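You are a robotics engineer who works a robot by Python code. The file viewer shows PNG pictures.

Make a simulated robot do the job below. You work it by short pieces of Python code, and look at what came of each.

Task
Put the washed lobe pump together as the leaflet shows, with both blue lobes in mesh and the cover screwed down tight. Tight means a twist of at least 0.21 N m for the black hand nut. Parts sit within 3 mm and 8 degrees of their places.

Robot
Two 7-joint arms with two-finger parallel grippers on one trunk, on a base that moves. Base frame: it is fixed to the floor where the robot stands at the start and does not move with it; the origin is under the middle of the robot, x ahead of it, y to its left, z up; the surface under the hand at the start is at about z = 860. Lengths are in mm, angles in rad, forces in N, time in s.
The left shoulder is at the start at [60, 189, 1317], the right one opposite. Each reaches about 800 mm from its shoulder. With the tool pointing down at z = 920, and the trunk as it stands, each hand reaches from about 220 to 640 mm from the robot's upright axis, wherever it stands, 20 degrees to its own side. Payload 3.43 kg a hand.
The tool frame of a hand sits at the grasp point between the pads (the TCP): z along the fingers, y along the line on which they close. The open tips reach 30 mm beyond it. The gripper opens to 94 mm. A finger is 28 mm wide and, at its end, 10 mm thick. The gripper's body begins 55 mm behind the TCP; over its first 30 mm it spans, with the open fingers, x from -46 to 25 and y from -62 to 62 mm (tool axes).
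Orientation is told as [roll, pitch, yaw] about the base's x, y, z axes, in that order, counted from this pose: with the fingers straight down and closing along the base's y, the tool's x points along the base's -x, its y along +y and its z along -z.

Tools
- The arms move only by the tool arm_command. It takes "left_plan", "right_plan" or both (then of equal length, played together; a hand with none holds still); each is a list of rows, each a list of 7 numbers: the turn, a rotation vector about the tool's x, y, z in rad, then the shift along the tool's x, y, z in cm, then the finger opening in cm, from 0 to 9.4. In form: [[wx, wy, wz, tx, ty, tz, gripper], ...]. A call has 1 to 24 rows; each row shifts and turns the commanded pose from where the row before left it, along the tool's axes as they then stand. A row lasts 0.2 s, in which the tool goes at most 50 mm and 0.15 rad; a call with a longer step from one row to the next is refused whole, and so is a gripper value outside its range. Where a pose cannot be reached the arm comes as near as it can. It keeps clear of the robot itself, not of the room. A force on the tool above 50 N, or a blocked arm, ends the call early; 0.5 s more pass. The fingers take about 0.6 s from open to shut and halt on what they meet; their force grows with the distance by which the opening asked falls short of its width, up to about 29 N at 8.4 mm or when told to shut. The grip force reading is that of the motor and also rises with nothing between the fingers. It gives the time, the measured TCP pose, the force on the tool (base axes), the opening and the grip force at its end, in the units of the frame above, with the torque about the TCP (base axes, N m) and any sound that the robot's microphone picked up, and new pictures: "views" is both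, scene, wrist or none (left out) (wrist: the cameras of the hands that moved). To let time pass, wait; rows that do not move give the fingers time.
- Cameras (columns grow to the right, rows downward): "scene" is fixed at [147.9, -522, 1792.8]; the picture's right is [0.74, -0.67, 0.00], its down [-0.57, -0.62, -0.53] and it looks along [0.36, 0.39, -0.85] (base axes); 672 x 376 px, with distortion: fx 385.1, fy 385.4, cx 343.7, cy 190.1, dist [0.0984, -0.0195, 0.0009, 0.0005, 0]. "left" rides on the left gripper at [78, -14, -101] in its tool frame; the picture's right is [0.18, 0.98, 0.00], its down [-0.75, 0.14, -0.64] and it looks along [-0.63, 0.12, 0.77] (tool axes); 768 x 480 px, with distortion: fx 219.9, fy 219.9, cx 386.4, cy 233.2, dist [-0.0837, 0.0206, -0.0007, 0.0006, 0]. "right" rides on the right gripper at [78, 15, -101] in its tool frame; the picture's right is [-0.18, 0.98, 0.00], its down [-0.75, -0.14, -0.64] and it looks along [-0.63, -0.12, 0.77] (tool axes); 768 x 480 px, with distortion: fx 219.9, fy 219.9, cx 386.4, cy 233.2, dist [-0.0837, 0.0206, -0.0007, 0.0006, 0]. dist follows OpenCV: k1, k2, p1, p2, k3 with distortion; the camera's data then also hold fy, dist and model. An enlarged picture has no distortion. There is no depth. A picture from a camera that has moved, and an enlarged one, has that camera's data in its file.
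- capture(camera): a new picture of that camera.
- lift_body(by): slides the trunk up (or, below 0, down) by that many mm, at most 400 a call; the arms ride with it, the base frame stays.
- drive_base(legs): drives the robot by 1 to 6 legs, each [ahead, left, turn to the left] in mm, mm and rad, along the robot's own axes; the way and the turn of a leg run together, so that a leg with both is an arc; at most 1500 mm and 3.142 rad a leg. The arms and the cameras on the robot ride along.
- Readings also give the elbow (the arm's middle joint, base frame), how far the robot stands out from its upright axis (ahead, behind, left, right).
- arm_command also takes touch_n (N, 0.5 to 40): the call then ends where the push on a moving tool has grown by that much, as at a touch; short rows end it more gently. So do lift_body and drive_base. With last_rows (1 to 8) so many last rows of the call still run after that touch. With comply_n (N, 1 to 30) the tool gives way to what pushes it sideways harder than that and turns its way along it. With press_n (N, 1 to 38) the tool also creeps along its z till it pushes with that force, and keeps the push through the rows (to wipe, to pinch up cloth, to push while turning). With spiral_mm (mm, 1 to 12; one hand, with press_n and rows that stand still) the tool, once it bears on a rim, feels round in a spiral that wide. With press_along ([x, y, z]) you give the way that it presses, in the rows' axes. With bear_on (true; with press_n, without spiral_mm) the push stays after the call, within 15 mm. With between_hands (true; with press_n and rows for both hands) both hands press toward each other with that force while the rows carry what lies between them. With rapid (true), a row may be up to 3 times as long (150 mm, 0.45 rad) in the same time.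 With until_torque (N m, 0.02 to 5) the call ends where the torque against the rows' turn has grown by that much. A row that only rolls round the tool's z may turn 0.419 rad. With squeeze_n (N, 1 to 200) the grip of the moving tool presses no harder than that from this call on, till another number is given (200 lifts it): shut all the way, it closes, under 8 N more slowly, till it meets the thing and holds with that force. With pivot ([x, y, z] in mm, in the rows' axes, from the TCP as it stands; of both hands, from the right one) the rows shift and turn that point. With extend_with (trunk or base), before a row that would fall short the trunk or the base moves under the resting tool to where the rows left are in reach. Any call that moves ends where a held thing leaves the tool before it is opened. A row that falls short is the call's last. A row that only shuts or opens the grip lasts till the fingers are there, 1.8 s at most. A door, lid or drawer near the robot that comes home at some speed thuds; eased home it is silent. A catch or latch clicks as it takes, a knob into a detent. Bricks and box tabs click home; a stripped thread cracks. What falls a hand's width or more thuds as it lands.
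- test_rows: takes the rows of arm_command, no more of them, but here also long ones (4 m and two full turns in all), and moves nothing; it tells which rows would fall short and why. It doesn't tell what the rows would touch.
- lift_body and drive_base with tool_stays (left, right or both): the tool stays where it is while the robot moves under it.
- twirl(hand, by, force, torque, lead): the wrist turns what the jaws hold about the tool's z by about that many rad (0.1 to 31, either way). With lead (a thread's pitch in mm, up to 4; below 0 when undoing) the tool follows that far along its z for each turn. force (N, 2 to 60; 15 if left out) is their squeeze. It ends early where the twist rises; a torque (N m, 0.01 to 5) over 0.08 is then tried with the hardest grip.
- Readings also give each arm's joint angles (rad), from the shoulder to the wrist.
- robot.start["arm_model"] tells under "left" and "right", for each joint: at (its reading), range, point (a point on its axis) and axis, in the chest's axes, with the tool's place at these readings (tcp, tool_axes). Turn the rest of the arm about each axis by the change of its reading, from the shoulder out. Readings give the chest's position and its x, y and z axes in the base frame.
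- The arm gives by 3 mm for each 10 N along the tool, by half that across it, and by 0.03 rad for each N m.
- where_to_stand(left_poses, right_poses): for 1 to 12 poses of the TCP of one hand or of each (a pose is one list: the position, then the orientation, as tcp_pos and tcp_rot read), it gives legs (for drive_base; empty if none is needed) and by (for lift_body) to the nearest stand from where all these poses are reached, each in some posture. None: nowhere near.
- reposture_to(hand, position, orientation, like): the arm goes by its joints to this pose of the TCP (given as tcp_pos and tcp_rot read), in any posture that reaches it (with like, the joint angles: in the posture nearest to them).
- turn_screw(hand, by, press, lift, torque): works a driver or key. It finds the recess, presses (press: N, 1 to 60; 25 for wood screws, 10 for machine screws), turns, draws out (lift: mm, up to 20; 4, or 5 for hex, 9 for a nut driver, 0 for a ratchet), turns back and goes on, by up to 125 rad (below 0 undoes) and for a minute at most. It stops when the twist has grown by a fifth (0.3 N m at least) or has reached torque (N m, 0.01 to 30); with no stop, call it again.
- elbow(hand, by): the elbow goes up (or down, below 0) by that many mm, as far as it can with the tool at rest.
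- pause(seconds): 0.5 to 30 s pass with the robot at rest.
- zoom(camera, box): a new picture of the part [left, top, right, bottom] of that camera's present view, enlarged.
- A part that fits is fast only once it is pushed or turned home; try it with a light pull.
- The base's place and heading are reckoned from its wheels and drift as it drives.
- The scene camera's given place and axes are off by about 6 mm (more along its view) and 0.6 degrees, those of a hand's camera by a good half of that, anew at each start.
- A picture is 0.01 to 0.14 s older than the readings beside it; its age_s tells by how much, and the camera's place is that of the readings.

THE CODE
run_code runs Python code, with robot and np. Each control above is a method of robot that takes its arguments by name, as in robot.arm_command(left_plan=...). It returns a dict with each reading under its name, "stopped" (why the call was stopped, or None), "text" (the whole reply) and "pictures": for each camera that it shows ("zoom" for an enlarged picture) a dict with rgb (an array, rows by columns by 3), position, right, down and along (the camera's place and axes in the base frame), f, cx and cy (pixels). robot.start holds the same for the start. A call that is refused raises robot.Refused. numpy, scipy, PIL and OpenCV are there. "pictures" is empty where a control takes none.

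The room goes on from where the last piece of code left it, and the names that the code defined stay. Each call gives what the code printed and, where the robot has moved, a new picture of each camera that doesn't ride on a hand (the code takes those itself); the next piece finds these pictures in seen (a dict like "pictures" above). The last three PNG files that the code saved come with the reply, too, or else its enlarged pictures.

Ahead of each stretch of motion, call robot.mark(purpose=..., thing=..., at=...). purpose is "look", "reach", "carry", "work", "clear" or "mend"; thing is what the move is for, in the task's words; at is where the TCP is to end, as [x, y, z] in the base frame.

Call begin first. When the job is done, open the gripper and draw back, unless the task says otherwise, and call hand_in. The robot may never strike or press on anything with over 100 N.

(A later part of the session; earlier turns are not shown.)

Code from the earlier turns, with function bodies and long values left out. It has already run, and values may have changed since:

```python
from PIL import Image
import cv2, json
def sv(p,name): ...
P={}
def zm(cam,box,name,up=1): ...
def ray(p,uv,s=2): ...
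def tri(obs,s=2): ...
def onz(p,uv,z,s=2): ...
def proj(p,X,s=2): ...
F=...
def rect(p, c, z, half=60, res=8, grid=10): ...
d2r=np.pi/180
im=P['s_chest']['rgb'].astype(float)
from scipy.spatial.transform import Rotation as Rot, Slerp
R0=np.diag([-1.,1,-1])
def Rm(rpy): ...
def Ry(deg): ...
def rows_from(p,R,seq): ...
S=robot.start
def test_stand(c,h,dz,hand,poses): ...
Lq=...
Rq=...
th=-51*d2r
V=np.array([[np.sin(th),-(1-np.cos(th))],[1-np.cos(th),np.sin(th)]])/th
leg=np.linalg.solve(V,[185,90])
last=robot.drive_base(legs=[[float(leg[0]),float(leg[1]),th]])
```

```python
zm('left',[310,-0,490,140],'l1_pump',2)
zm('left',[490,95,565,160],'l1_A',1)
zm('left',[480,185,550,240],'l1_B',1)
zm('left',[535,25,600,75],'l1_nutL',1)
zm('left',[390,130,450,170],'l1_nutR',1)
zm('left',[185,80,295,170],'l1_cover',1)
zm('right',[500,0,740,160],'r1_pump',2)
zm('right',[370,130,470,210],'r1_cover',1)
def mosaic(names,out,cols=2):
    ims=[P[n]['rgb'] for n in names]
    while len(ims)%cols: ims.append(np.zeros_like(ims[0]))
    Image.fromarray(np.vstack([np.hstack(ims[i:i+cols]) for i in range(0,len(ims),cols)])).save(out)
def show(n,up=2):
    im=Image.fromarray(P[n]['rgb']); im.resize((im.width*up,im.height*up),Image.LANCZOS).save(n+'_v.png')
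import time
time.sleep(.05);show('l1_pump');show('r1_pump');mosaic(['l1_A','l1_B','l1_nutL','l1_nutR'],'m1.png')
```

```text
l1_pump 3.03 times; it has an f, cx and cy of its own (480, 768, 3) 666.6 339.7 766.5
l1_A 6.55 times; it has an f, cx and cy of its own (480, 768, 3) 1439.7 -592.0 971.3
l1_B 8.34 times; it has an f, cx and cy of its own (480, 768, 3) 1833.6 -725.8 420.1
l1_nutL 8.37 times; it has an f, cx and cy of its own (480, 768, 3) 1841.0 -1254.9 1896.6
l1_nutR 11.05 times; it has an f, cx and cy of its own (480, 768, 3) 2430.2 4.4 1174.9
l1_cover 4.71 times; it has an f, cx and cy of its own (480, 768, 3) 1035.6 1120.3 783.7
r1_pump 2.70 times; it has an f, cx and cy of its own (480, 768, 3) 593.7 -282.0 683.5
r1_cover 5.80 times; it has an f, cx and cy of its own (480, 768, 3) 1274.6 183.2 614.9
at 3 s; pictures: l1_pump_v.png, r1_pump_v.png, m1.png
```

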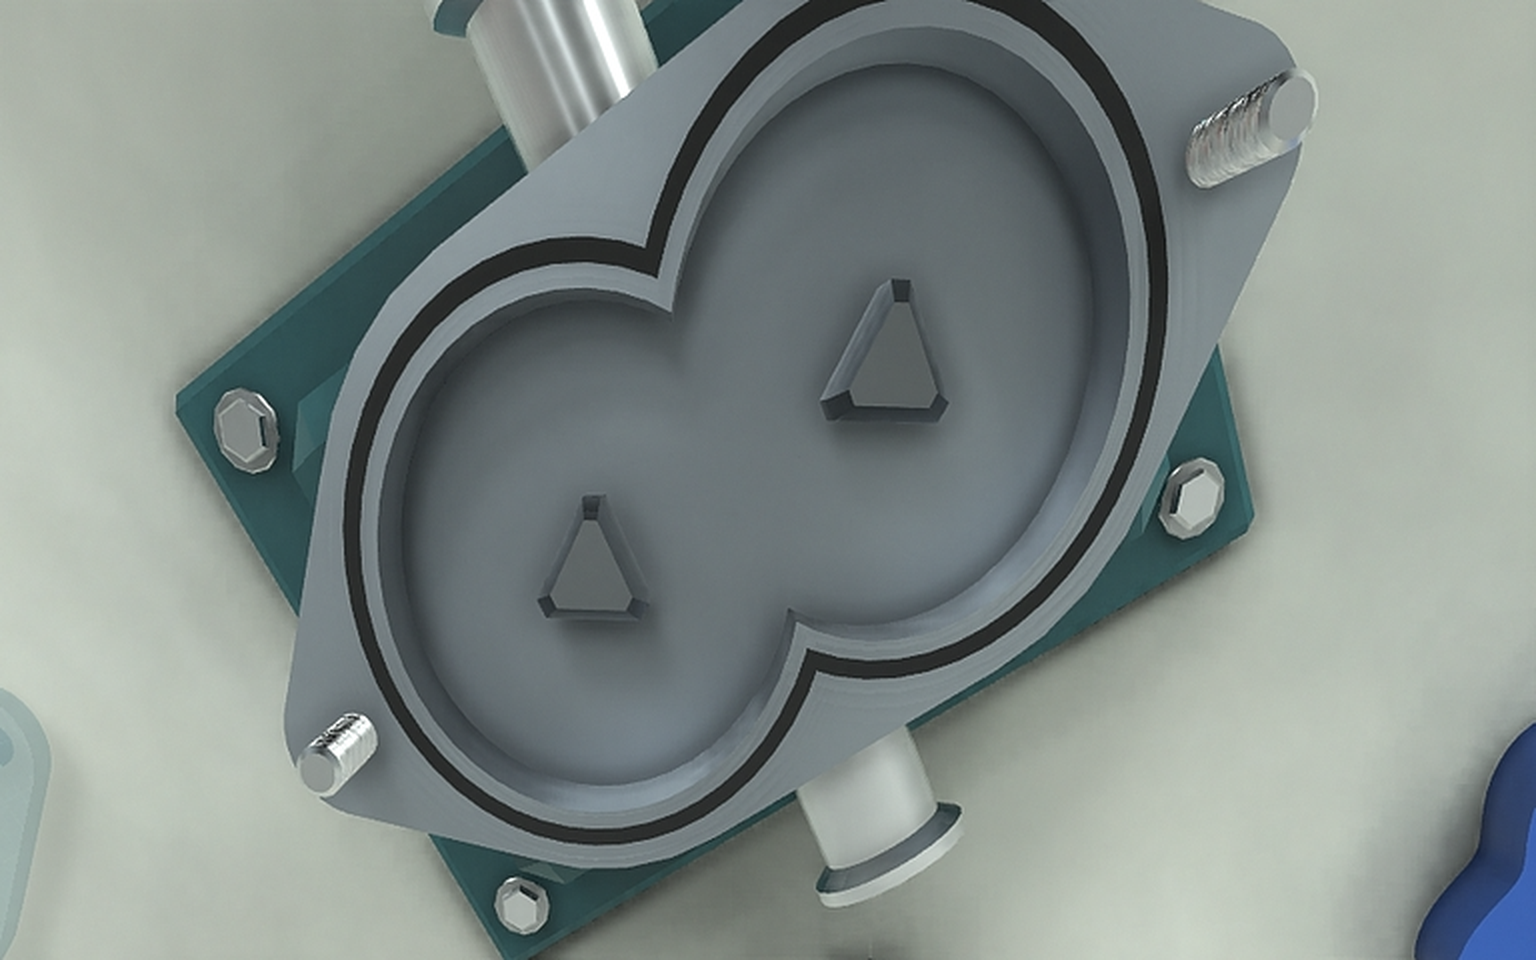

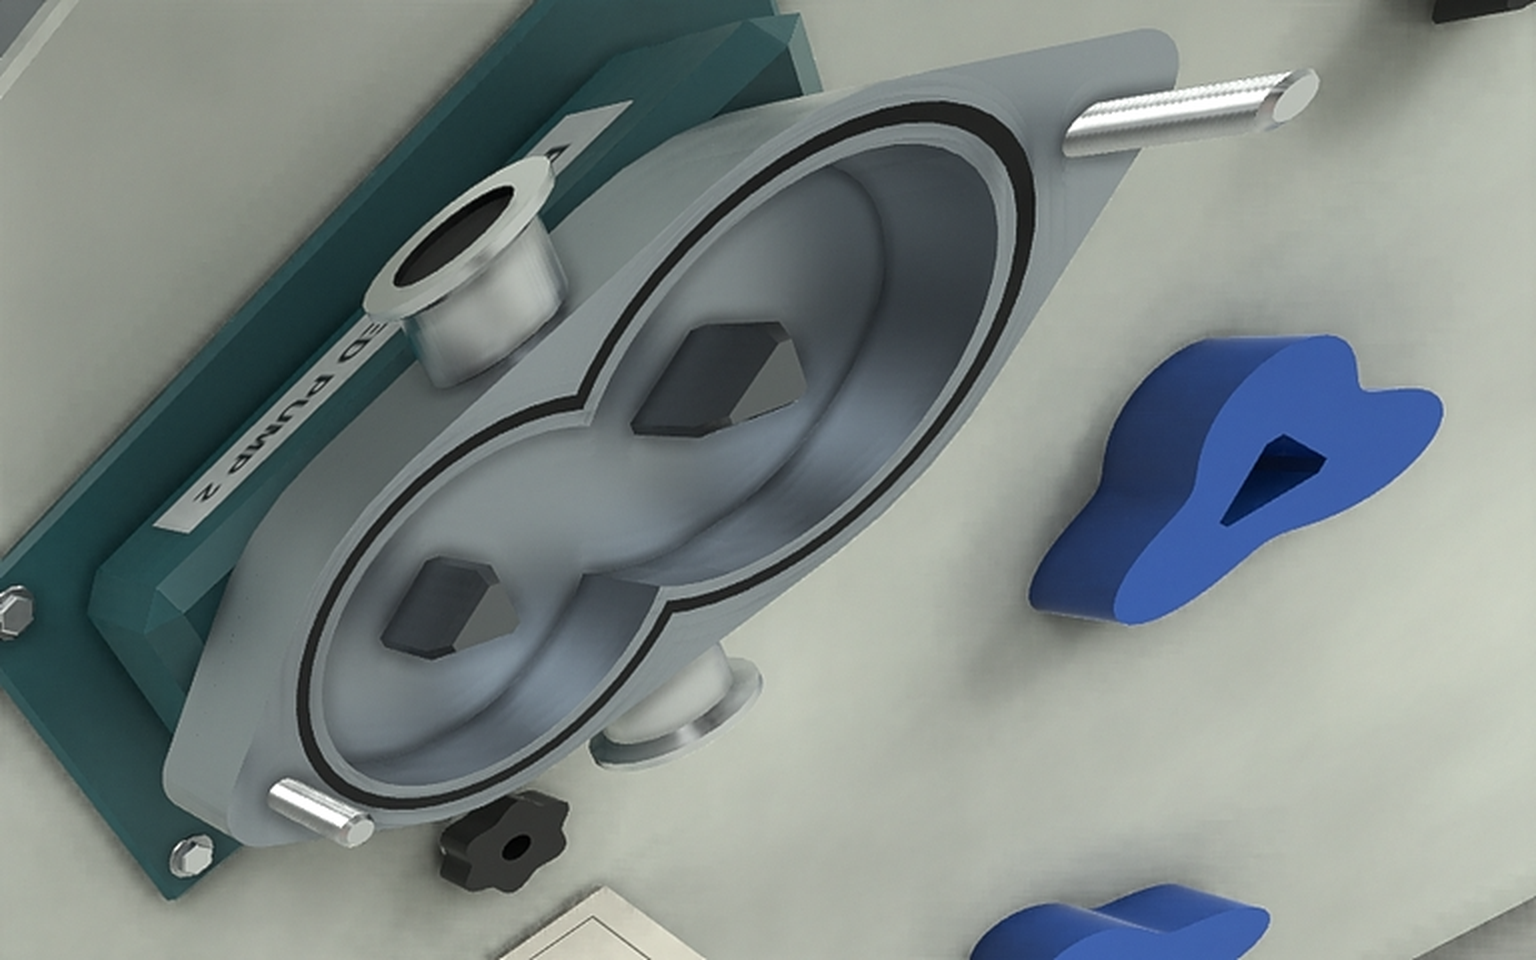

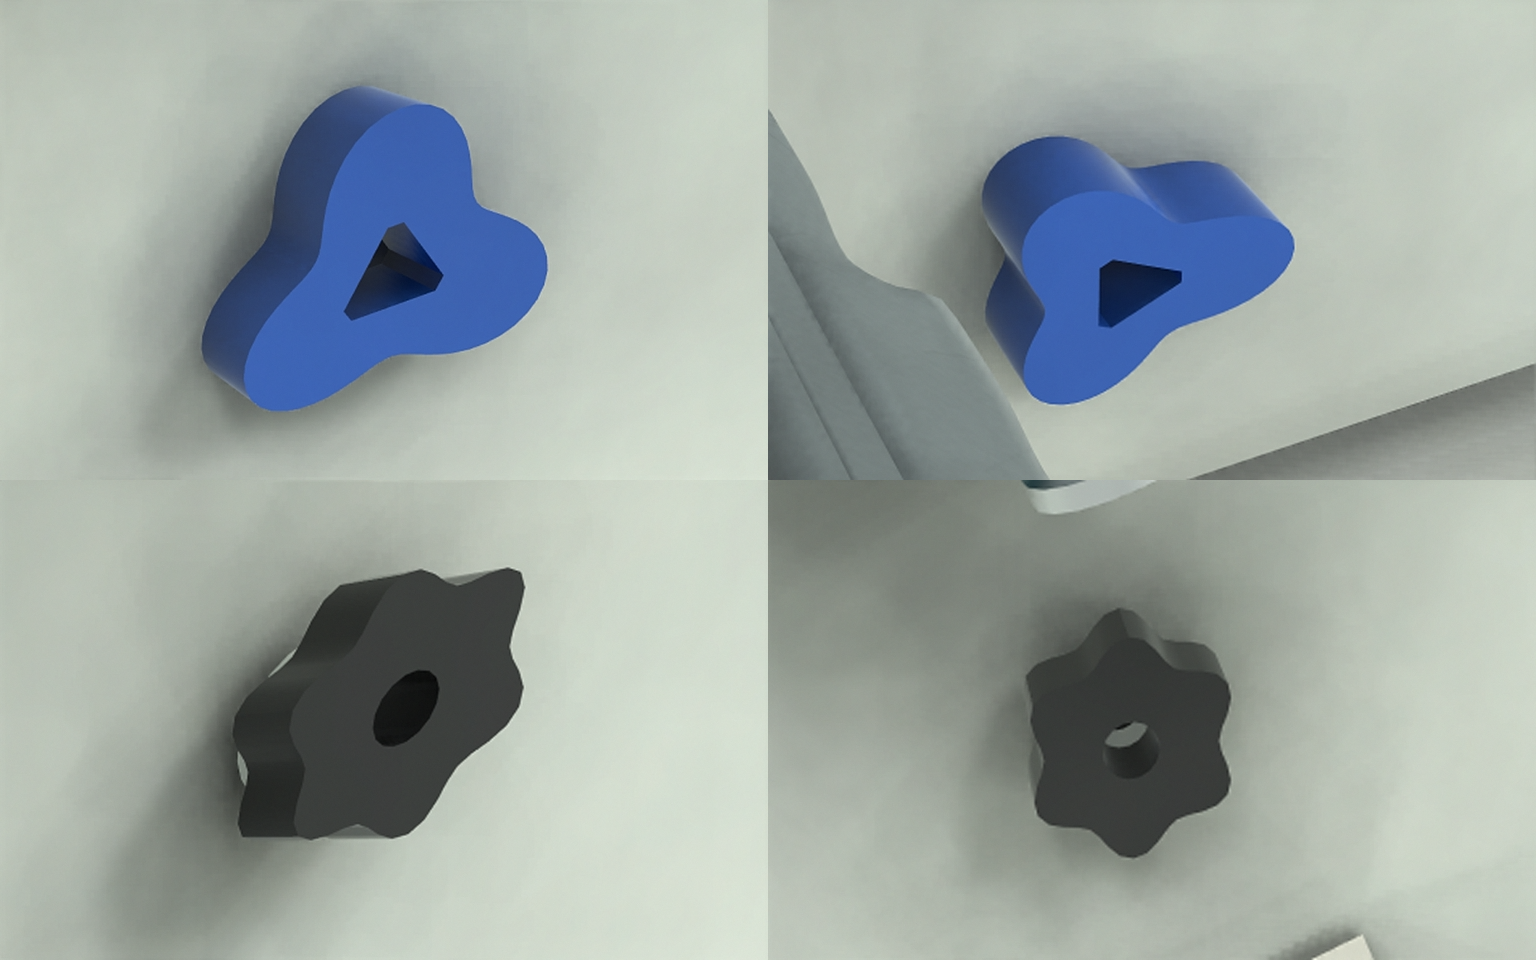

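```python
zm('left',[255,150,345,230],'l1_f0',1);zm('left',[425,180,515,260],'l1_f1',1)
zm('right',[265,180,355,260],'r1_f0',1);zm('right',[435,150,525,230],'r1_f1',1)
zm('left',[200,240,570,340],'l1_bar',1);zm('right',[200,240,570,340],'r1_bar',1)
time.sleep(.05)
mosaic(['l1_f0','l1_f1','r1_f0','r1_f1'],'m1.png');mosaic(['l1_cover','r1_cover','l1_bar','r1_bar'],'m2.png')
zm('scene',[230,70,400,290],'s1_hands',2)
```

```text
l1_f0 5.76 times; it has an f, cx and cy of its own (480, 768, 3) 1267.4 898.3 498.6
l1_f1 5.82 times; it has an f, cx and cy of its own (480, 768, 3) 1279.9 -114.7 318.8
r1_f0 5.83 times; it has an f, cx and cy of its own (480, 768, 3) 1281.8 840.6 319.3
r1_f1 5.76 times; it has an f, cx and cy of its own (480, 768, 3) 1265.7 -172.1 498.5
l1_bar 1.94 times; it has an f, cx and cy of its own (480, 768, 3) 425.6 387.9 122.1
r1_bar 1.94 times; it has an f, cx and cy of its own (480, 768, 3) 425.6 387.9 122.1
s1_hands 1.73 times; it has an f, cx and cy of its own (378, 672, 3) 667.0 384.9 205.9
at 3 s; pictures: m1.png, m2.png, s1_hands.png
```

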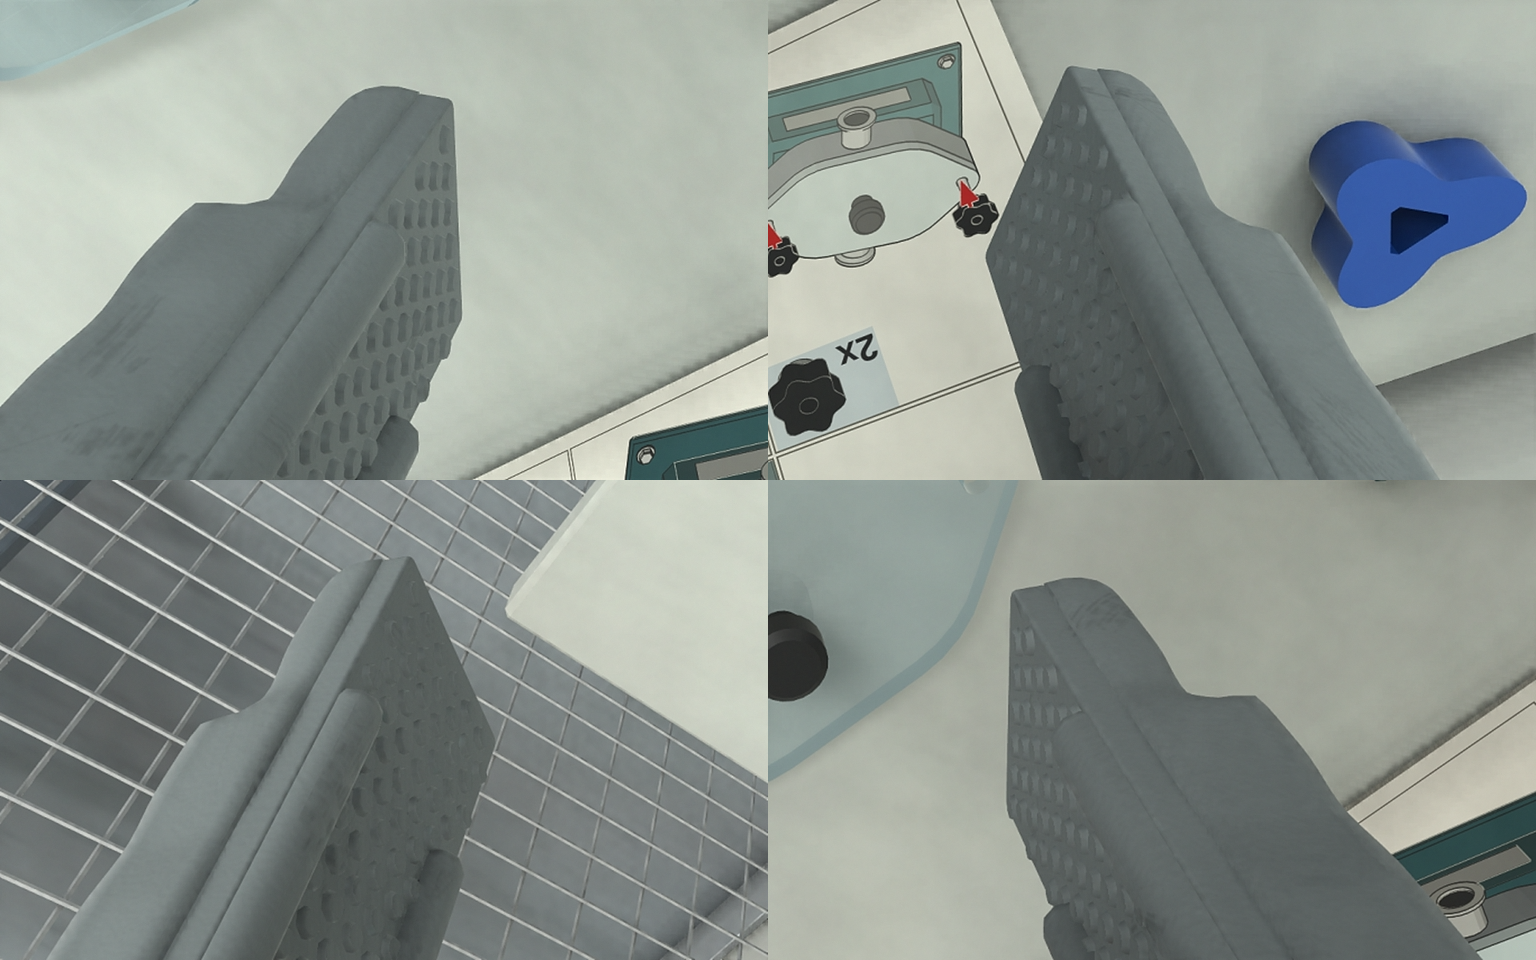

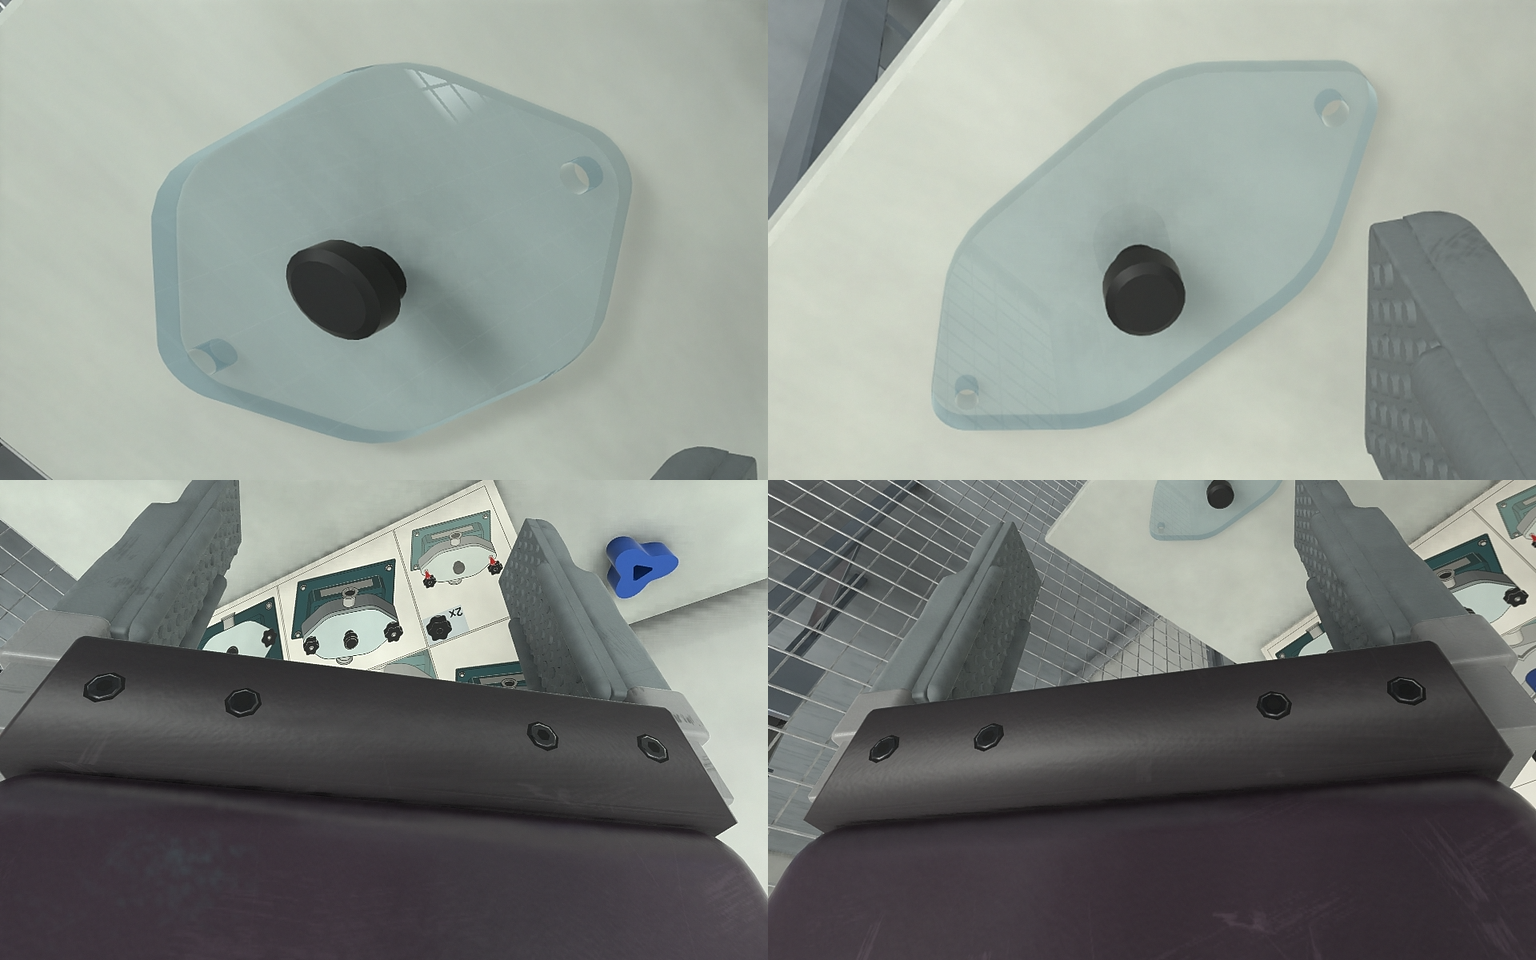

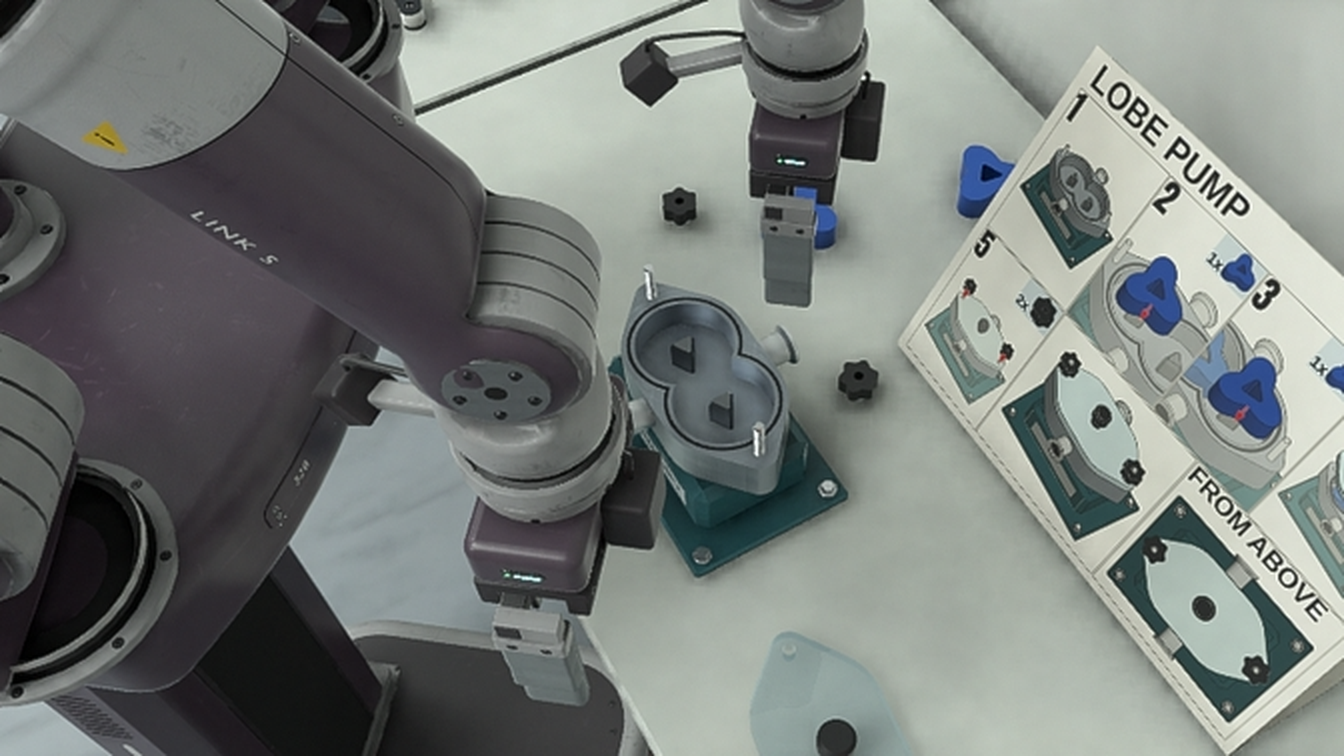

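```python
from scipy.optimize import least_squares
VIEW={}  # picture name -> (camera, station)
ST={'s':None,'l0':(np.array(S['left_tcp_pos']),Rm(S['left_tcp_rot'])),'r0':(np.array(S['right_tcp_pos']),Rm(S['right_tcp_rot'])),
    'l1':(np.array(last['left_tcp_pos']),Rm(last['left_tcp_rot'])),'r1':(np.array(last['right_tcp_pos']),Rm(last['right_tcp_rot']))}
def station(n):
    k=n.split('_')[0]
    if k[0]=='s': return 's'
    return k if len(k)>1 else k+'0'
def camR(p): return np.stack([p['right'],p['down'],p['along']],1)
for n in ['l_pump','l1_pump','l1_A','r_pump','r1_pump']:
    t,R=ST[station(n)];p=P[n];print(n,R.T@(p['position']-t),Rot.from_matrix(R.T@camR(p)).as_rotvec()/d2r)
OBS=[]
def ob(pt,n,uv,s=2,sig=1.):
    OBS.append((pt,n,((uv[0]+.5)/s-.5,(uv[1]+.5)/s-.5),sig))
for k,o in F.items():
    if k in('studRbase','bolt'):continue
    for n,uv in o: ob(k,n,uv,2,1.5 if k in('lobeA','knob','shaftR','shaftL') else .8)
for k,uv in dict(studRtop=(317,773),studLtop=(1292,109),cuspN=(671,312),cuspF=(796,622),oN=(657,278),oF=(807,649),floorF=(789,608),shaftR=(593,575),shaftL=(897,369),boltRN=(243,430),boltRF=(519,909),boltLF=(1197,498)).items(): ob(k,'l1_pump',uv,2,.8)
for k,uv in dict(studRtop=(360,831),studLtop=(1296,99),cuspN=(589,425),cuspF=(660,587),oN=(583,409),oF=(666,601),floorF=(583,574),nutR=(516,846),boltRF=(196,858),lobeA=(1277,475)).items(): ob(k,'r1_pump',uv,2,.8 if k!='lobeA' else 1.5)
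ob('studLtop','s_pump',(496,36));ob('boltRF','s_pump',(1054,717));ob('boltRN','r_pump',(316,59))
ob('lobeA','l1_A',(394,276),1,1.5);ob('lobeB','l1_B',(1131-768,289),1,2);ob('lobeB','s_lobes',(1147,276),2,1.5)
ob('nutL','l1_nutL',(406,708-480),1,1.5);ob('nutR','l1_nutR',(1131-768,750-480),1,1.5)
ob('holeL','l1_cover',(574,178),1);ob('holeR','l1_cover',(203,360),1,1.5);ob('knob','l1_cover',(326,296),1,1.5)
ob('holeL','r1_cover',(1335-768,113),1);ob('holeR','r1_cover',(965-768,398),1,1.5);ob('knob','r1_cover',(1145-768,302),1,1.5)
# tool-frame marks: (name, side)
TOB=[]
for n,pts in {'l1_bar':[('s1',-1,(104,207)),('s2',-1,(243,223)),('s2',1,(542,256)),('s1',1,(652,268))],
 'r1_bar':[('s1',-1,(116,268)),('s2',-1,(220,257)),('s2',1,(506,225)),('s1',1,(638,210))],
 'l1_f0':[('tn',-1,(452,100)),('tf',-1,(461,318))],'l1_f1':[('tn',1,(300,67)),('tf',1,(218,258))],
 'r1_f0':[('tn',-1,(412,77)),('tf',-1,(496,262))],'r1_f1':[('tn',1,(243,111)),('tf',1,(239,327))]}.items():
    for a,b,c in pts: TOB.append((a,b,n,c))
def pj(p,pos,R,X):
    q=R.T@(X-pos); return np.array([q[0]/q[2]*p['f']+p['cx'],q[1]/q[2]*p['f']+p['cy']])
def BA(verbose=True):
    global CAL,PT
    pts=sorted({o[0] for o in OBS}); sts=sorted({station(o[1]) for o in OBS}-{'s'})
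    X0=[tri([(n,uv) for k,n,uv,s in OBS if k==q],1)[0] for q in pts]
    def unpack(x):
        c={'s':x[0:6],'l':x[6:12],'r':x[12:18],'odo':x[18:21],'tool':x[21:28]}
        for i,s in enumerate(sts): c[s]=x[28+6*i:34+6*i]
        k=28+6*len(sts)
        return c,{q:x[k+3*i:k+3*i+3] for i,q in enumerate(pts)}
    def res(x):
        c,X=unpack(x);r=[];cache={}
        def cp(n):
            if n not in cache: cache[n]=campose(n,c)
            return cache[n]
        for k,n,uv,s in OBS:
            r+=list((pj(P[n],*cp(n),X[k])-uv)/s)
        xs,y1,y2,zs,xt,dy,zt=c['tool']
        for a,b,n,uv in TOB:
            w=(94.1 if n[0]=='l' else 93.6)/2+dy
            Xt={'s1':(xs,b*y1,zs),'s2':(xs,b*y2,zs),'tn':(xt,b*w,zt),'tf':(-xt,b*w,zt)}[a]
            r+=list((pj(P[n],*mount(n[0],c),np.array(Xt))-uv)/(1 if a[0]=='s' else 2.5))
        r+=list(c['s']/([6]*3+[.01]*3))+list(c['l']/([3]*3+[.006]*3))+list(c['r']/([3]*3+[.006]*3))+list(c['odo']/[6,6,.015])
        r+=[(xt-13)/2,dy/1.5,(zt-30)/1,(xs-22)/10]
        for s in sts: r+=list(c[s]/([.5]*3+[.002]*3))
        zr=[X[k][2] for k in('cuspN','cuspF','oN','oF')]; r+=list((zr-np.mean(zr))/.2)
        r+=[(X['studRtop'][2]-X['studLtop'][2])/.2,(X['nutR'][2]-X['nutL'][2])/.3,(X['lobeA'][2]-X['lobeB'][2])/.3,(X['holeL'][2]-X['holeR'][2])/.3]
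        return np.array(r)
    x0=np.concatenate([np.zeros(21),[22,38,20,-62,13,0,30],np.zeros(6*len(sts)),np.ravel(X0)])
    s=least_squares(res,x0,x_scale='jac',loss='soft_l1',f_scale=2)
    CAL,PT=unpack(s.x); sd,sX=unpack(np.sqrt(np.diag(np.linalg.inv(s.jac.T@s.jac))))
    if verbose:
        for k in ['s','l','r']+sts: print(k,CAL[k][:3],CAL[k][3:]/d2r,'sd',sd[k][:3],sd[k][3:]/d2r)
        print('odo',CAL['odo'][:2],CAL['odo'][2]/d2r,'tool',CAL['tool'])
        for k in pts: print(k,PT[k],sX[k])
        rr=s.fun[:2*len(OBS)].reshape(-1,2);print('rms',rr.std(),[(o[0],o[1],q) for o,q in zip(OBS,rr) if np.hypot(*q)>2.5])
        print('tool res',s.fun[2*len(OBS):2*len(OBS)+2*len(TOB)])
MNT={}
for h,n in(('l','l1_pump'),('r','r1_pump')):
    t,R=ST[station(n)];MNT[h]=(R.T@(P[n]['position']-t),Rot.from_matrix(R.T@camR(P[n])).as_matrix())
def mount(h,c=None):
    c=c or CAL;t,R=MNT[h];return t+R@c[h][:3],R@Rot.from_rotvec(c[h][3:]).as_matrix()
def campose(n,c=None):
    c=c or CAL;p=P[n];R=camR(p);h=n[0];s=station(n)
    pos=p['position']+R@c[h][:3];R=R@Rot.from_rotvec(c[h][3:]).as_matrix()
    if s!='s' and s in c:
        Q=Rot.from_rotvec(c[s][3:]).as_matrix();t=ST[s][0];pos=t+Q@(pos-t)+c[s][:3];R=Q@R
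    if s in('l0','r0'):
        Q=Rot.from_euler('z',c['odo'][2]).as_matrix();pos=Q@pos+[c['odo'][0],c['odo'][1],0];R=Q@R
    return pos,R
def C(n):
    pos,R=campose(n);p=dict(P[n]);p.update(position=pos,right=R[:,0],down=R[:,1],along=R[:,2]);return p
def CT(n):
    pos,R=mount(n[0]);p=dict(P[n]);p.update(position=pos,right=R[:,0],down=R[:,1],along=R[:,2]);return p
BA()
```

```text
l_pump [ 77.01 -13.22 -99.92] [-33.26 -27.62  75.96]
l1_pump [  76.92  -13.31 -100.17] [-33.23 -27.72  76.01]
l1_A [  76.92  -13.31 -100.17] [-33.23 -27.72  76.01]
r_pump [  77.59   13.88 -102.29] [-28.9  -35.    95.94]
r1_pump [  78.19   13.78 -102.84] [-29.01 -34.84  95.97]
s [-5.37  3.09 -2.19] [0.41 0.45 0.74] sd [2.74 2.38 2.62] [0.12 0.16 0.13]
l [2.23 1.71 0.85] [ 0.17 -0.13 -0.06] sd [0.24 0.67 1.87] [0.13 0.09 0.08]
r [ 0.89 -0.22  1.3 ] [-0.18 -0.15  0.07] sd [0.29 0.67 1.9 ] [0.12 0.1  0.08]
l0 [ 0.2   0.13 -0.08] [ 0.02 -0.    0.02] sd [0.47 0.48 0.46] [0.09 0.1  0.1 ]
l1 [-0.27 -0.   -0.22] [ 0.04  0.04 -0.02] sd [0.49 0.45 0.42] [0.09 0.1  0.1 ]
r0 [-0.2  -0.11  0.15] [-0.04  0.02  0.01] sd [0.47 0.48 0.4 ] [0.09 0.09 0.1 ]
r1 [ 0.32 -0.02  0.15] [-0.03 -0.09  0.04] sd [0.5  0.45 0.42] [0.09 0.1  0.09]
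odo [-0.18  2.76] -0.4714255556687016 tool [ 24.83  39.61  21.74 -64.77  13.8    1.26  29.93]
boltLF [ 472.    -86.9  1316.45] [1673166.14 1559921.42 7502999.09]
boltRF [ 530.2  -174.25  875.52] [1.31 1.08 2.64]
boltRN [ 419.77 -149.38  875.01] [1.07 1.04 2.63]
cuspF [518.94 -77.63 962.14] [1.11 0.9  2.25]
cuspN [471.67 -66.96 962.19] [1.01 0.89 2.24]
floorF [518.79 -77.75 937.43] [1.14 0.91 2.34]
holeL [ 414.05 -251.72  873.97] [1.09 1.2  2.58]
holeR [ 355.72 -406.4   873.85] [1.12 1.65 2.59]
knob [ 384.42 -328.79  903.42] [1.07 1.41 2.55]
lobeA [708.61  41.76 887.02] [1.9  1.09 2.7 ]
lobeB [862.22 -47.12 887.01] [2.7  1.23 2.71]
nutL [636.58 124.26 883.88] [1.59 1.13 2.57]
nutR [ 618.54 -120.73  883.9 ] [1.51 1.01 2.57]
oF [523.5  -78.66 962.19] [1.12 0.9  2.25]
oN [467.34 -65.94 962.28] [1.   0.89 2.24]
shaftL [501.99 -43.11 960.84] [1.09 0.9  2.39]
shaftR [ 488.79 -101.4   960.53] [1.06 0.93 2.31]
studLtop [513.38   8.49 998.16] [1.07 0.89 2.18]
studRtop [ 477.05 -153.04  998.17] [1.   0.96 2.17]
rms 0.48030047985702157 [('shaftL', 'l_pump', array([0.77, 2.6 ]))]
tool res [ 0.39 -0.09 -0.21 -0.54  0.21  0.1   0.16  0.45 -0.18  0.09  0.52 -0.47  0.    0.03  0.14  0.45 -0.61  0.19 -0.43  0.56  0.36  0.05 -0.28 -0.28
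 -0.13 -0.57  0.14 -0.16 -0.33  0.49 -0.73 -0.36]
at 3 s; pictures: none, as the robot has not moved
```

```python
OBS=[o for o in OBS if o[0]!='boltLF']
from scipy.ndimage import map_coordinates, gaussian_filter
def samp(p,X,img):
    uv=proj(p,X,1); return map_coordinates(img,[uv[...,1],uv[...,0]],order=1,cval=np.nan)
def polar(p,c,z,r0,r1,sign,th):
    img=gaussian_filter(p['rgb'][...,2].astype(float)-p['rgb'][...,0]*.9,.8)
    rs=np.arange(r0,r1,.05)
    X=np.stack([c[0]+np.outer(np.cos(th),rs),c[1]+np.outer(np.sin(th),rs),np.full((len(th),len(rs)),z)],-1)
    v=samp(p,X,img); g=np.gradient(gaussian_filter(v,(0,3)),axis=1)*sign
    g=np.nan_to_num(g)
    out=[]
    for row in g:
        m=row.max(); idx=[i for i in range(1,len(row)-1) if row[i]>=row[i-1] and row[i]>=row[i+1] and row[i]>.2*m]
        out.append(rs[idx[0] if sign<0 else idx[-1]] if idx else np.nan)
    return np.array(out)
th=np.arange(0,360,2)*d2r
import matplotlib
```

```text
Traceback (most recent call last):
  File "code16", line 18, in <module>
    import matplotlib
ModuleNotFoundError: No module named 'matplotlib'
at 3 s; pictures: none, as the robot has not moved
```

```python
def lobe_r(a,k): return sum(k[i]*np.cos(3*i*a) for i in range(len(k)))
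def hole_r(a,ri,ro):
    b=(a+np.pi/3)%(2*np.pi/3)-np.pi/3
    return np.minimum(ro/np.cos(b),ri/np.cos(np.pi/3-np.abs(b)))
for n,k,a0 in [('l1_A','lobeA',40),('l1_B','lobeB',69),('l_lobes','lobeA',40)]:
    p=C(n);c=PT[k]
    ro=polar(p,c,c[2],16,42,-1,th);ri=polar(p,c,c[2],5,15,1,th)
    E=lambda r:np.stack([c[0]+r*np.cos(th),c[1]+r*np.sin(th)],1)[~np.isnan(r)]
    Eo,Ei=E(ro),E(ri)
    def f(x):
        d=Eo-x[:2];e=Ei-x[:2]
        return np.r_[np.hypot(*d.T)-lobe_r(np.arctan2(d[:,1],d[:,0])-x[2],x[5:]),np.hypot(*e.T)-hole_r(np.arctan2(e[:,1],e[:,0])-x[2],x[3],x[4])]
    s=least_squares(f,[c[0],c[1],a0*d2r,7,11,29,8,0,0,0],loss='cauchy',f_scale=.2)
    print(n,s.x[:2],s.x[2]/d2r,s.x[3:],np.median(np.abs(s.fun)))
    if n=='l1_A': LK=s.x[5:];HK=s.x[3:5]
a=np.arange(0,61,5)*d2r;r=lobe_r(a+np.pi/3,LK);print(np.c_[r*np.sin(a),r*np.cos(a)].T)
pc=(PT['oN']+PT['oF'])/2;print(pc)
Image.fromarray(rect(C('l1_pump'),pc,960.7,60,10,5)).save('r2.png')
Image.fromarray(np.hstack([rect(C('l1_nutL'),PT['nutL'],PT['nutL'][2],30,12,5),rect(C('l1_nutR'),PT['nutR'],PT['nutR'][2],30,12,5)])).save('r1.png')
p=CT('l1_f0')
def onplane(p,uv,ax,val,s=1):
    o,d=ray(p,uv,s);return o+d*(val-o[ax])/d[ax]
for uv in [(452,100),(418,92),(352,95),(272,199),(197,203),(90,320),(0,405),(397,227),(405,255),(270,470)]: print(uv,onplane(p,uv,0,13),onplane(p,uv,0,10))
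```

```text
l1_A [708.25  41.63] 40.536648821366676 [ 7.37 11.75 28.71  8.61  0.02  0.   -0.01] 0.023936538877414648
l1_B [862.18 -47.22] 68.2319306489595 [ 7.37 11.71 28.76  8.63 -0.01 -0.   -0.02] 0.03663215379423601
l_lobes [708.67  41.73] 40.53428651800676 [ 7.37 11.69 28.73  8.62 -0.01 -0.02  0.01] 0.05684956713143752
[[ 0.    1.78  3.69  5.86  8.35 11.19 14.34 17.73 21.22 24.61 27.71 30.34 32.33]
 [20.11 20.33 20.94 21.86 22.93 23.99 24.85 25.33 25.28 24.61 23.25 21.24 18.67]]
[495.42 -72.3  962.23]
(452, 100) [ 13.   -48.69  31.81] [ 10.   -50.51  38.17]
(418, 92) [ 13.   -52.41  32.32] [ 10.   -54.41  38.7 ]
(352, 95) [ 13.  -58.2  28.9] [ 10.   -60.48  35.12]
(272, 199) [ 13.   -57.6    5.26] [ 10.   -59.84  10.35]
(197, 203) [ 13.   -62.99   2.51] [ 10.   -65.5    7.46]
(90, 320) [ 13.   -62.89 -17.  ] [ 10.   -65.39 -12.99]
(0, 405) [ 13.   -63.55 -28.39] [ 10.   -66.08 -24.92]
(397, 227) [ 13.   -46.13   3.91] [ 10.   -47.82   8.93]
(405, 255) [ 13.   -44.09  -0.6 ] [ 10.   -45.69   4.2 ]
(270, 470) [ 13.   -44.28 -31.25] [ 10.   -45.89 -27.92]
at 3 s; pictures: r2.png, r1.png
```

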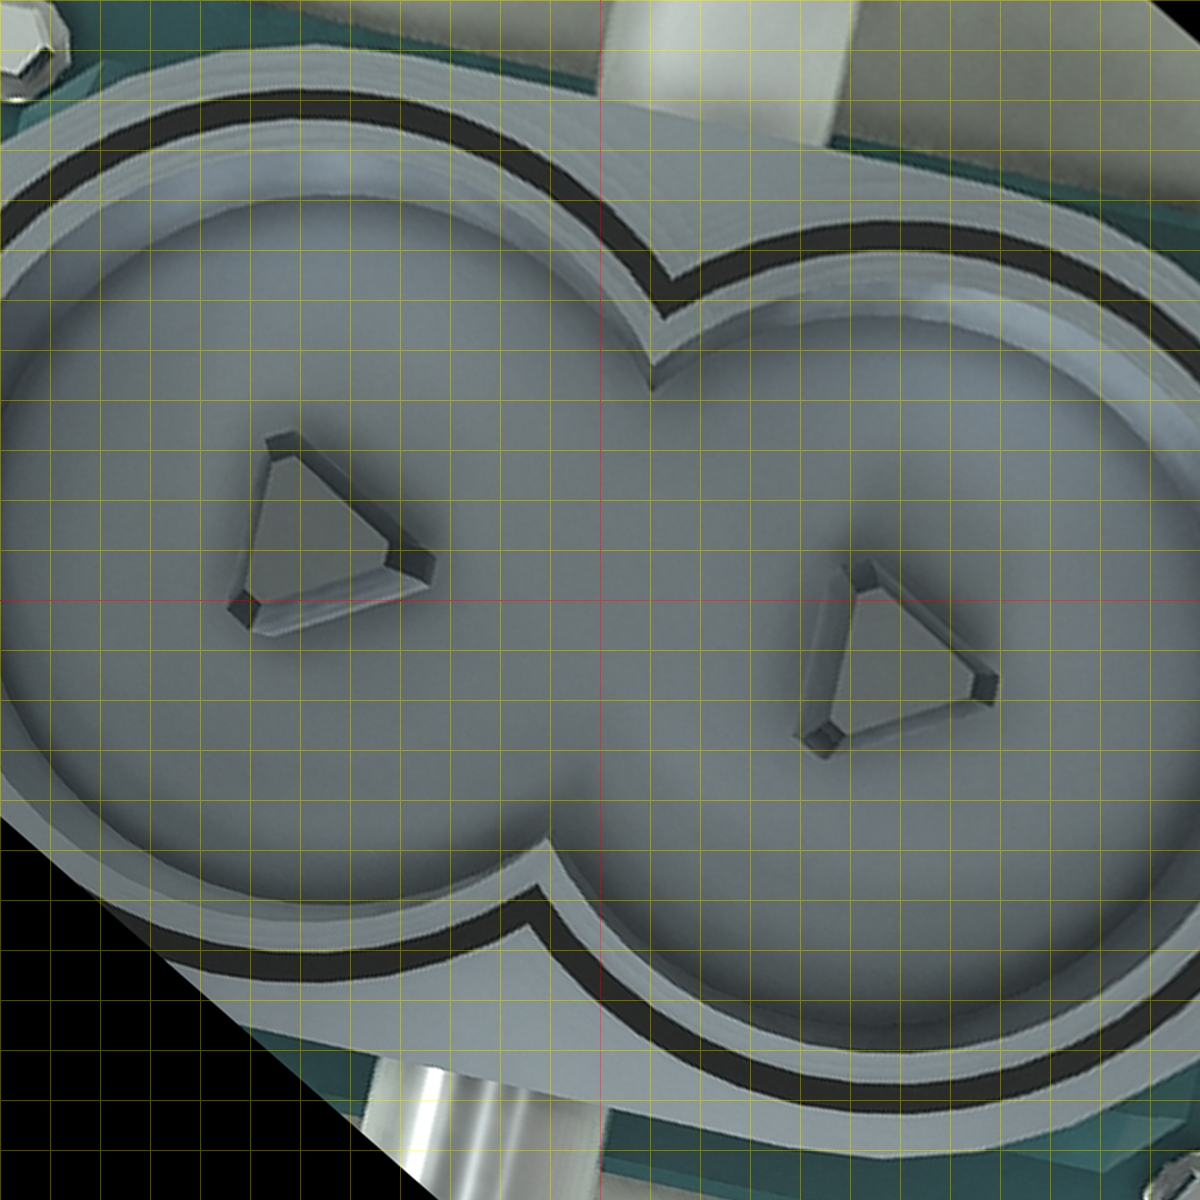

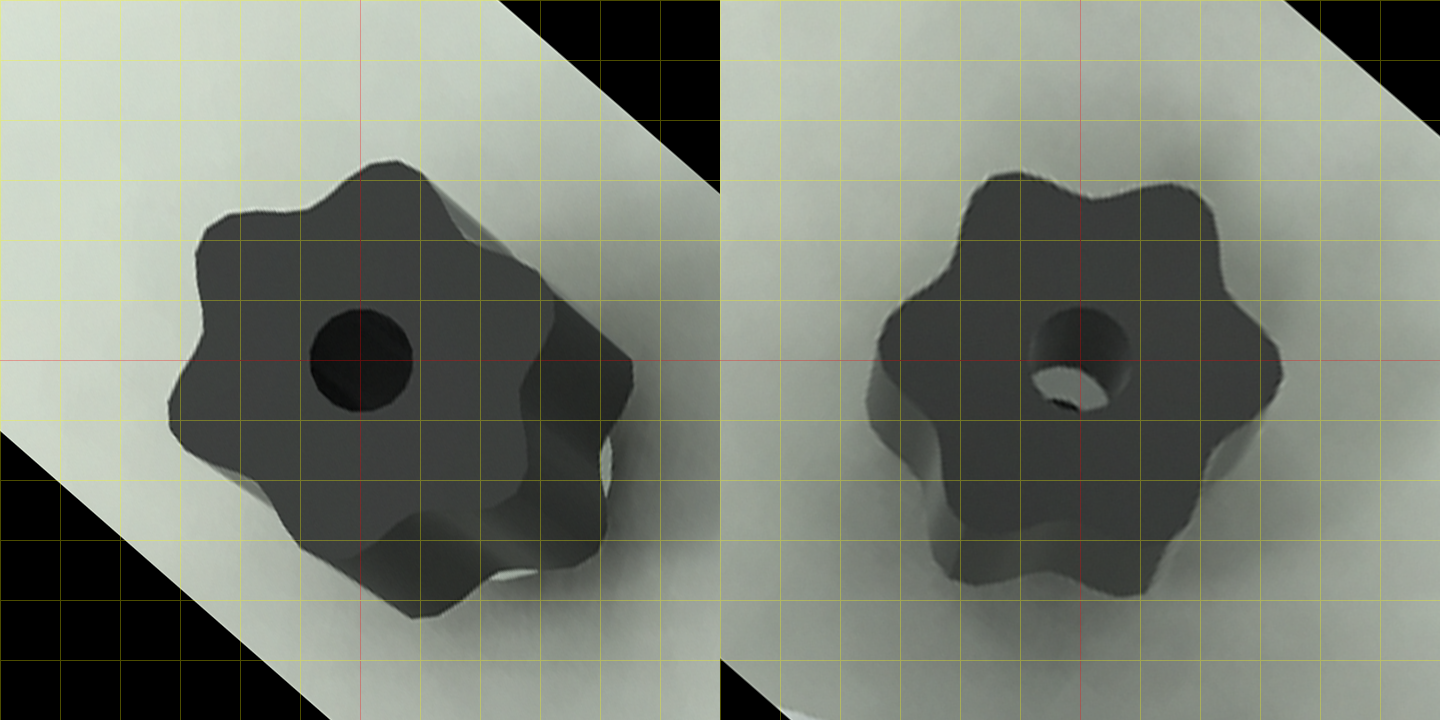

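```python
from scipy.interpolate import PchipInterpolator
def pose(h): return np.array(last[h+'_tcp_pos']),Rm(last[h+'_tcp_rot'])
def yaw(h): return last[h+'_tcp_rot'][2]/d2r
GR={'left':94,'right':94}
def plan(h,way,Q,g=None,vmax=45,wmax=.13,rnd=40,nmin=2,rspan=(0,1),gspan=(0,1),start=None):
    p,R=start or pose(h); g0=GR[h]; g=g0 if g is None else g
    if np.isscalar(Q): Q=Ry(Q)
    W=[p]+[np.array(w,float) for w in way]; pts=[W[0]]
    for a,b,c in zip(W,W[1:],W[2:]):
        d1,d2=np.linalg.norm(b-a),np.linalg.norm(c-b)
        s=b+(a-b)*min(rnd/d1,.5);e=b+(c-b)*min(rnd/d2,.5)
        pts+=[(1-t)**2*s+2*t*(1-t)*b+t*t*e for t in np.linspace(0,1,12)]
    pts=np.array(pts+[W[-1]]);L=np.r_[0,np.cumsum(np.linalg.norm(np.diff(pts,axis=0),axis=1)+1e-9)]
    rv=Rot.from_matrix(R.T@Q).as_rotvec()
    for n in range(nmin,25):
        t=(np.arange(n)+.5)/n; v=np.minimum(1,np.minimum(t,1-t)/.3); s=np.cumsum(v)/v.sum()
        fr=lambda u,sp:float(np.clip((u-sp[0])/(sp[1]-sp[0]),0,1))
        seq=[([np.interp(u*L[-1],L,pts[:,i]) for i in range(3)],R@Rot.from_rotvec(rv*fr(u,rspan)).as_matrix(),g0+(g-g0)*fr(u,gspan)) for u in s]
        rows=rows_from(p,R,seq);a=np.array(rows)
        if np.linalg.norm(a[:,3:6],axis=1).max()*10<=vmax and np.linalg.norm(a[:,:3],axis=1).max()<=wmax: break
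    return rows
def rep(h):
    print('t',last['time_s'],'stop:',last['stopped'],'|',h,last[h+'_tcp_pos'],np.array(last[h+'_tcp_rot'])/d2r,'F',last[h+'_wrist_force'],'T',last[h+'_ft_torque'],'open',last[h+'_opening'],'grip',last[h+'_grasp_force'],'chest',last['chest position'])
    ex=[l for l in last['text'].split('\n') if not l.startswith(('left_','right_','time_s','trunk travel','robot x','stands out','chest'))]
    if ex: print(ex)
def run(h,rows,**k):
    global last
    last=robot.arm_command(**{h+'_plan':rows},**k);GR[h]=rows[-1][6]*10;rep(h)
def go(h,way,Q,g=None,kw={},**k):
    rows=plan(h,way,Q,g,**k);t=robot.test_rows(**{h+'_plan':rows})['text']
    if 'every row' not in t: print('NOT RUN',t);return False
    run(h,rows,**kw);return True
def look(h,st):
    ST[st]=pose(h);r=robot.capture(camera=h);P[st+'_full']=r['pictures'][h];sv(r['pictures'][h],st+'_full.png')
def zat(h,name,X,rad,up=1,save=False):
    p=P[station(name)+'_full'] if h!='scene' else seen['scene']
    X=np.array(X,float);pts=np.array([X+[rad*np.cos(a),rad*np.sin(a),0] for a in np.arange(12)*np.pi/6])
    q=(pts-p['position'])@camR(p);K=np.array([[p['f'],0,p['cx']],[0,p.get('fy',p['f']),p['cy']],[0,0,1]])
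    uv=cv2.projectPoints(q,np.zeros(3),np.zeros(3),K,np.array(p['dist']))[0][:,0]
    H,Wd=p['rgb'].shape[:2]
    box=[int(max(0,uv[:,0].min())),int(max(0,uv[:,1].min())),int(min(Wd,uv[:,0].max()+1)),int(min(H,uv[:,1].max()+1))]
    P[name]=robot.zoom(camera=h,box=box)['pictures']['zoom']
    if save: show(name,up)
    return P[name]
u=lambda a:np.array([np.cos(a*d2r),np.sin(a*d2r),0])
gA=np.array([708.4,41.7,0])+6.3*u(40.5)
gL=np.array([502,-43.1,0])+6.3*u(17.4)
print(robot.test_rows(left_plan=rows_from(*pose('left'),[(gA+[0,0,960],Ry(-49.5),80),(gA+[0,0,905],Ry(-49.5),80),(gA+[0,0,1060],Ry(-49.5),80),(gL+[0,0,1060],Ry(-72.6),80),(gL+[0,0,990],Ry(-72.6),80)]))['text'])
robot.mark(purpose='reach',thing='first blue lobe',at=list(gA+[0,0,907]))
go('left',[gA+[-15,-15,1010],gA+[0,0,950]],-49.5,80,rnd=80)
look('left','l2');zat('left','l2_A',PT['lobeA'],45,2,True);
```

```text
every row is in reach
t 6.0 stop: None | left [713.2, 46.9, 949.7] [  0.    -0.11 -49.9 ] F [0.5, 1.1, -0.4] T [-0.01, -0.02, 0.01] open 81.6 grip 0.1 chest [189.6, 89.0, 1317.1]
["left joints allow a turn about the tool's z of: [2.443, -3.491]"]
at 6 s; pictures: scene, l2_full.png, l2_A_v.png
```

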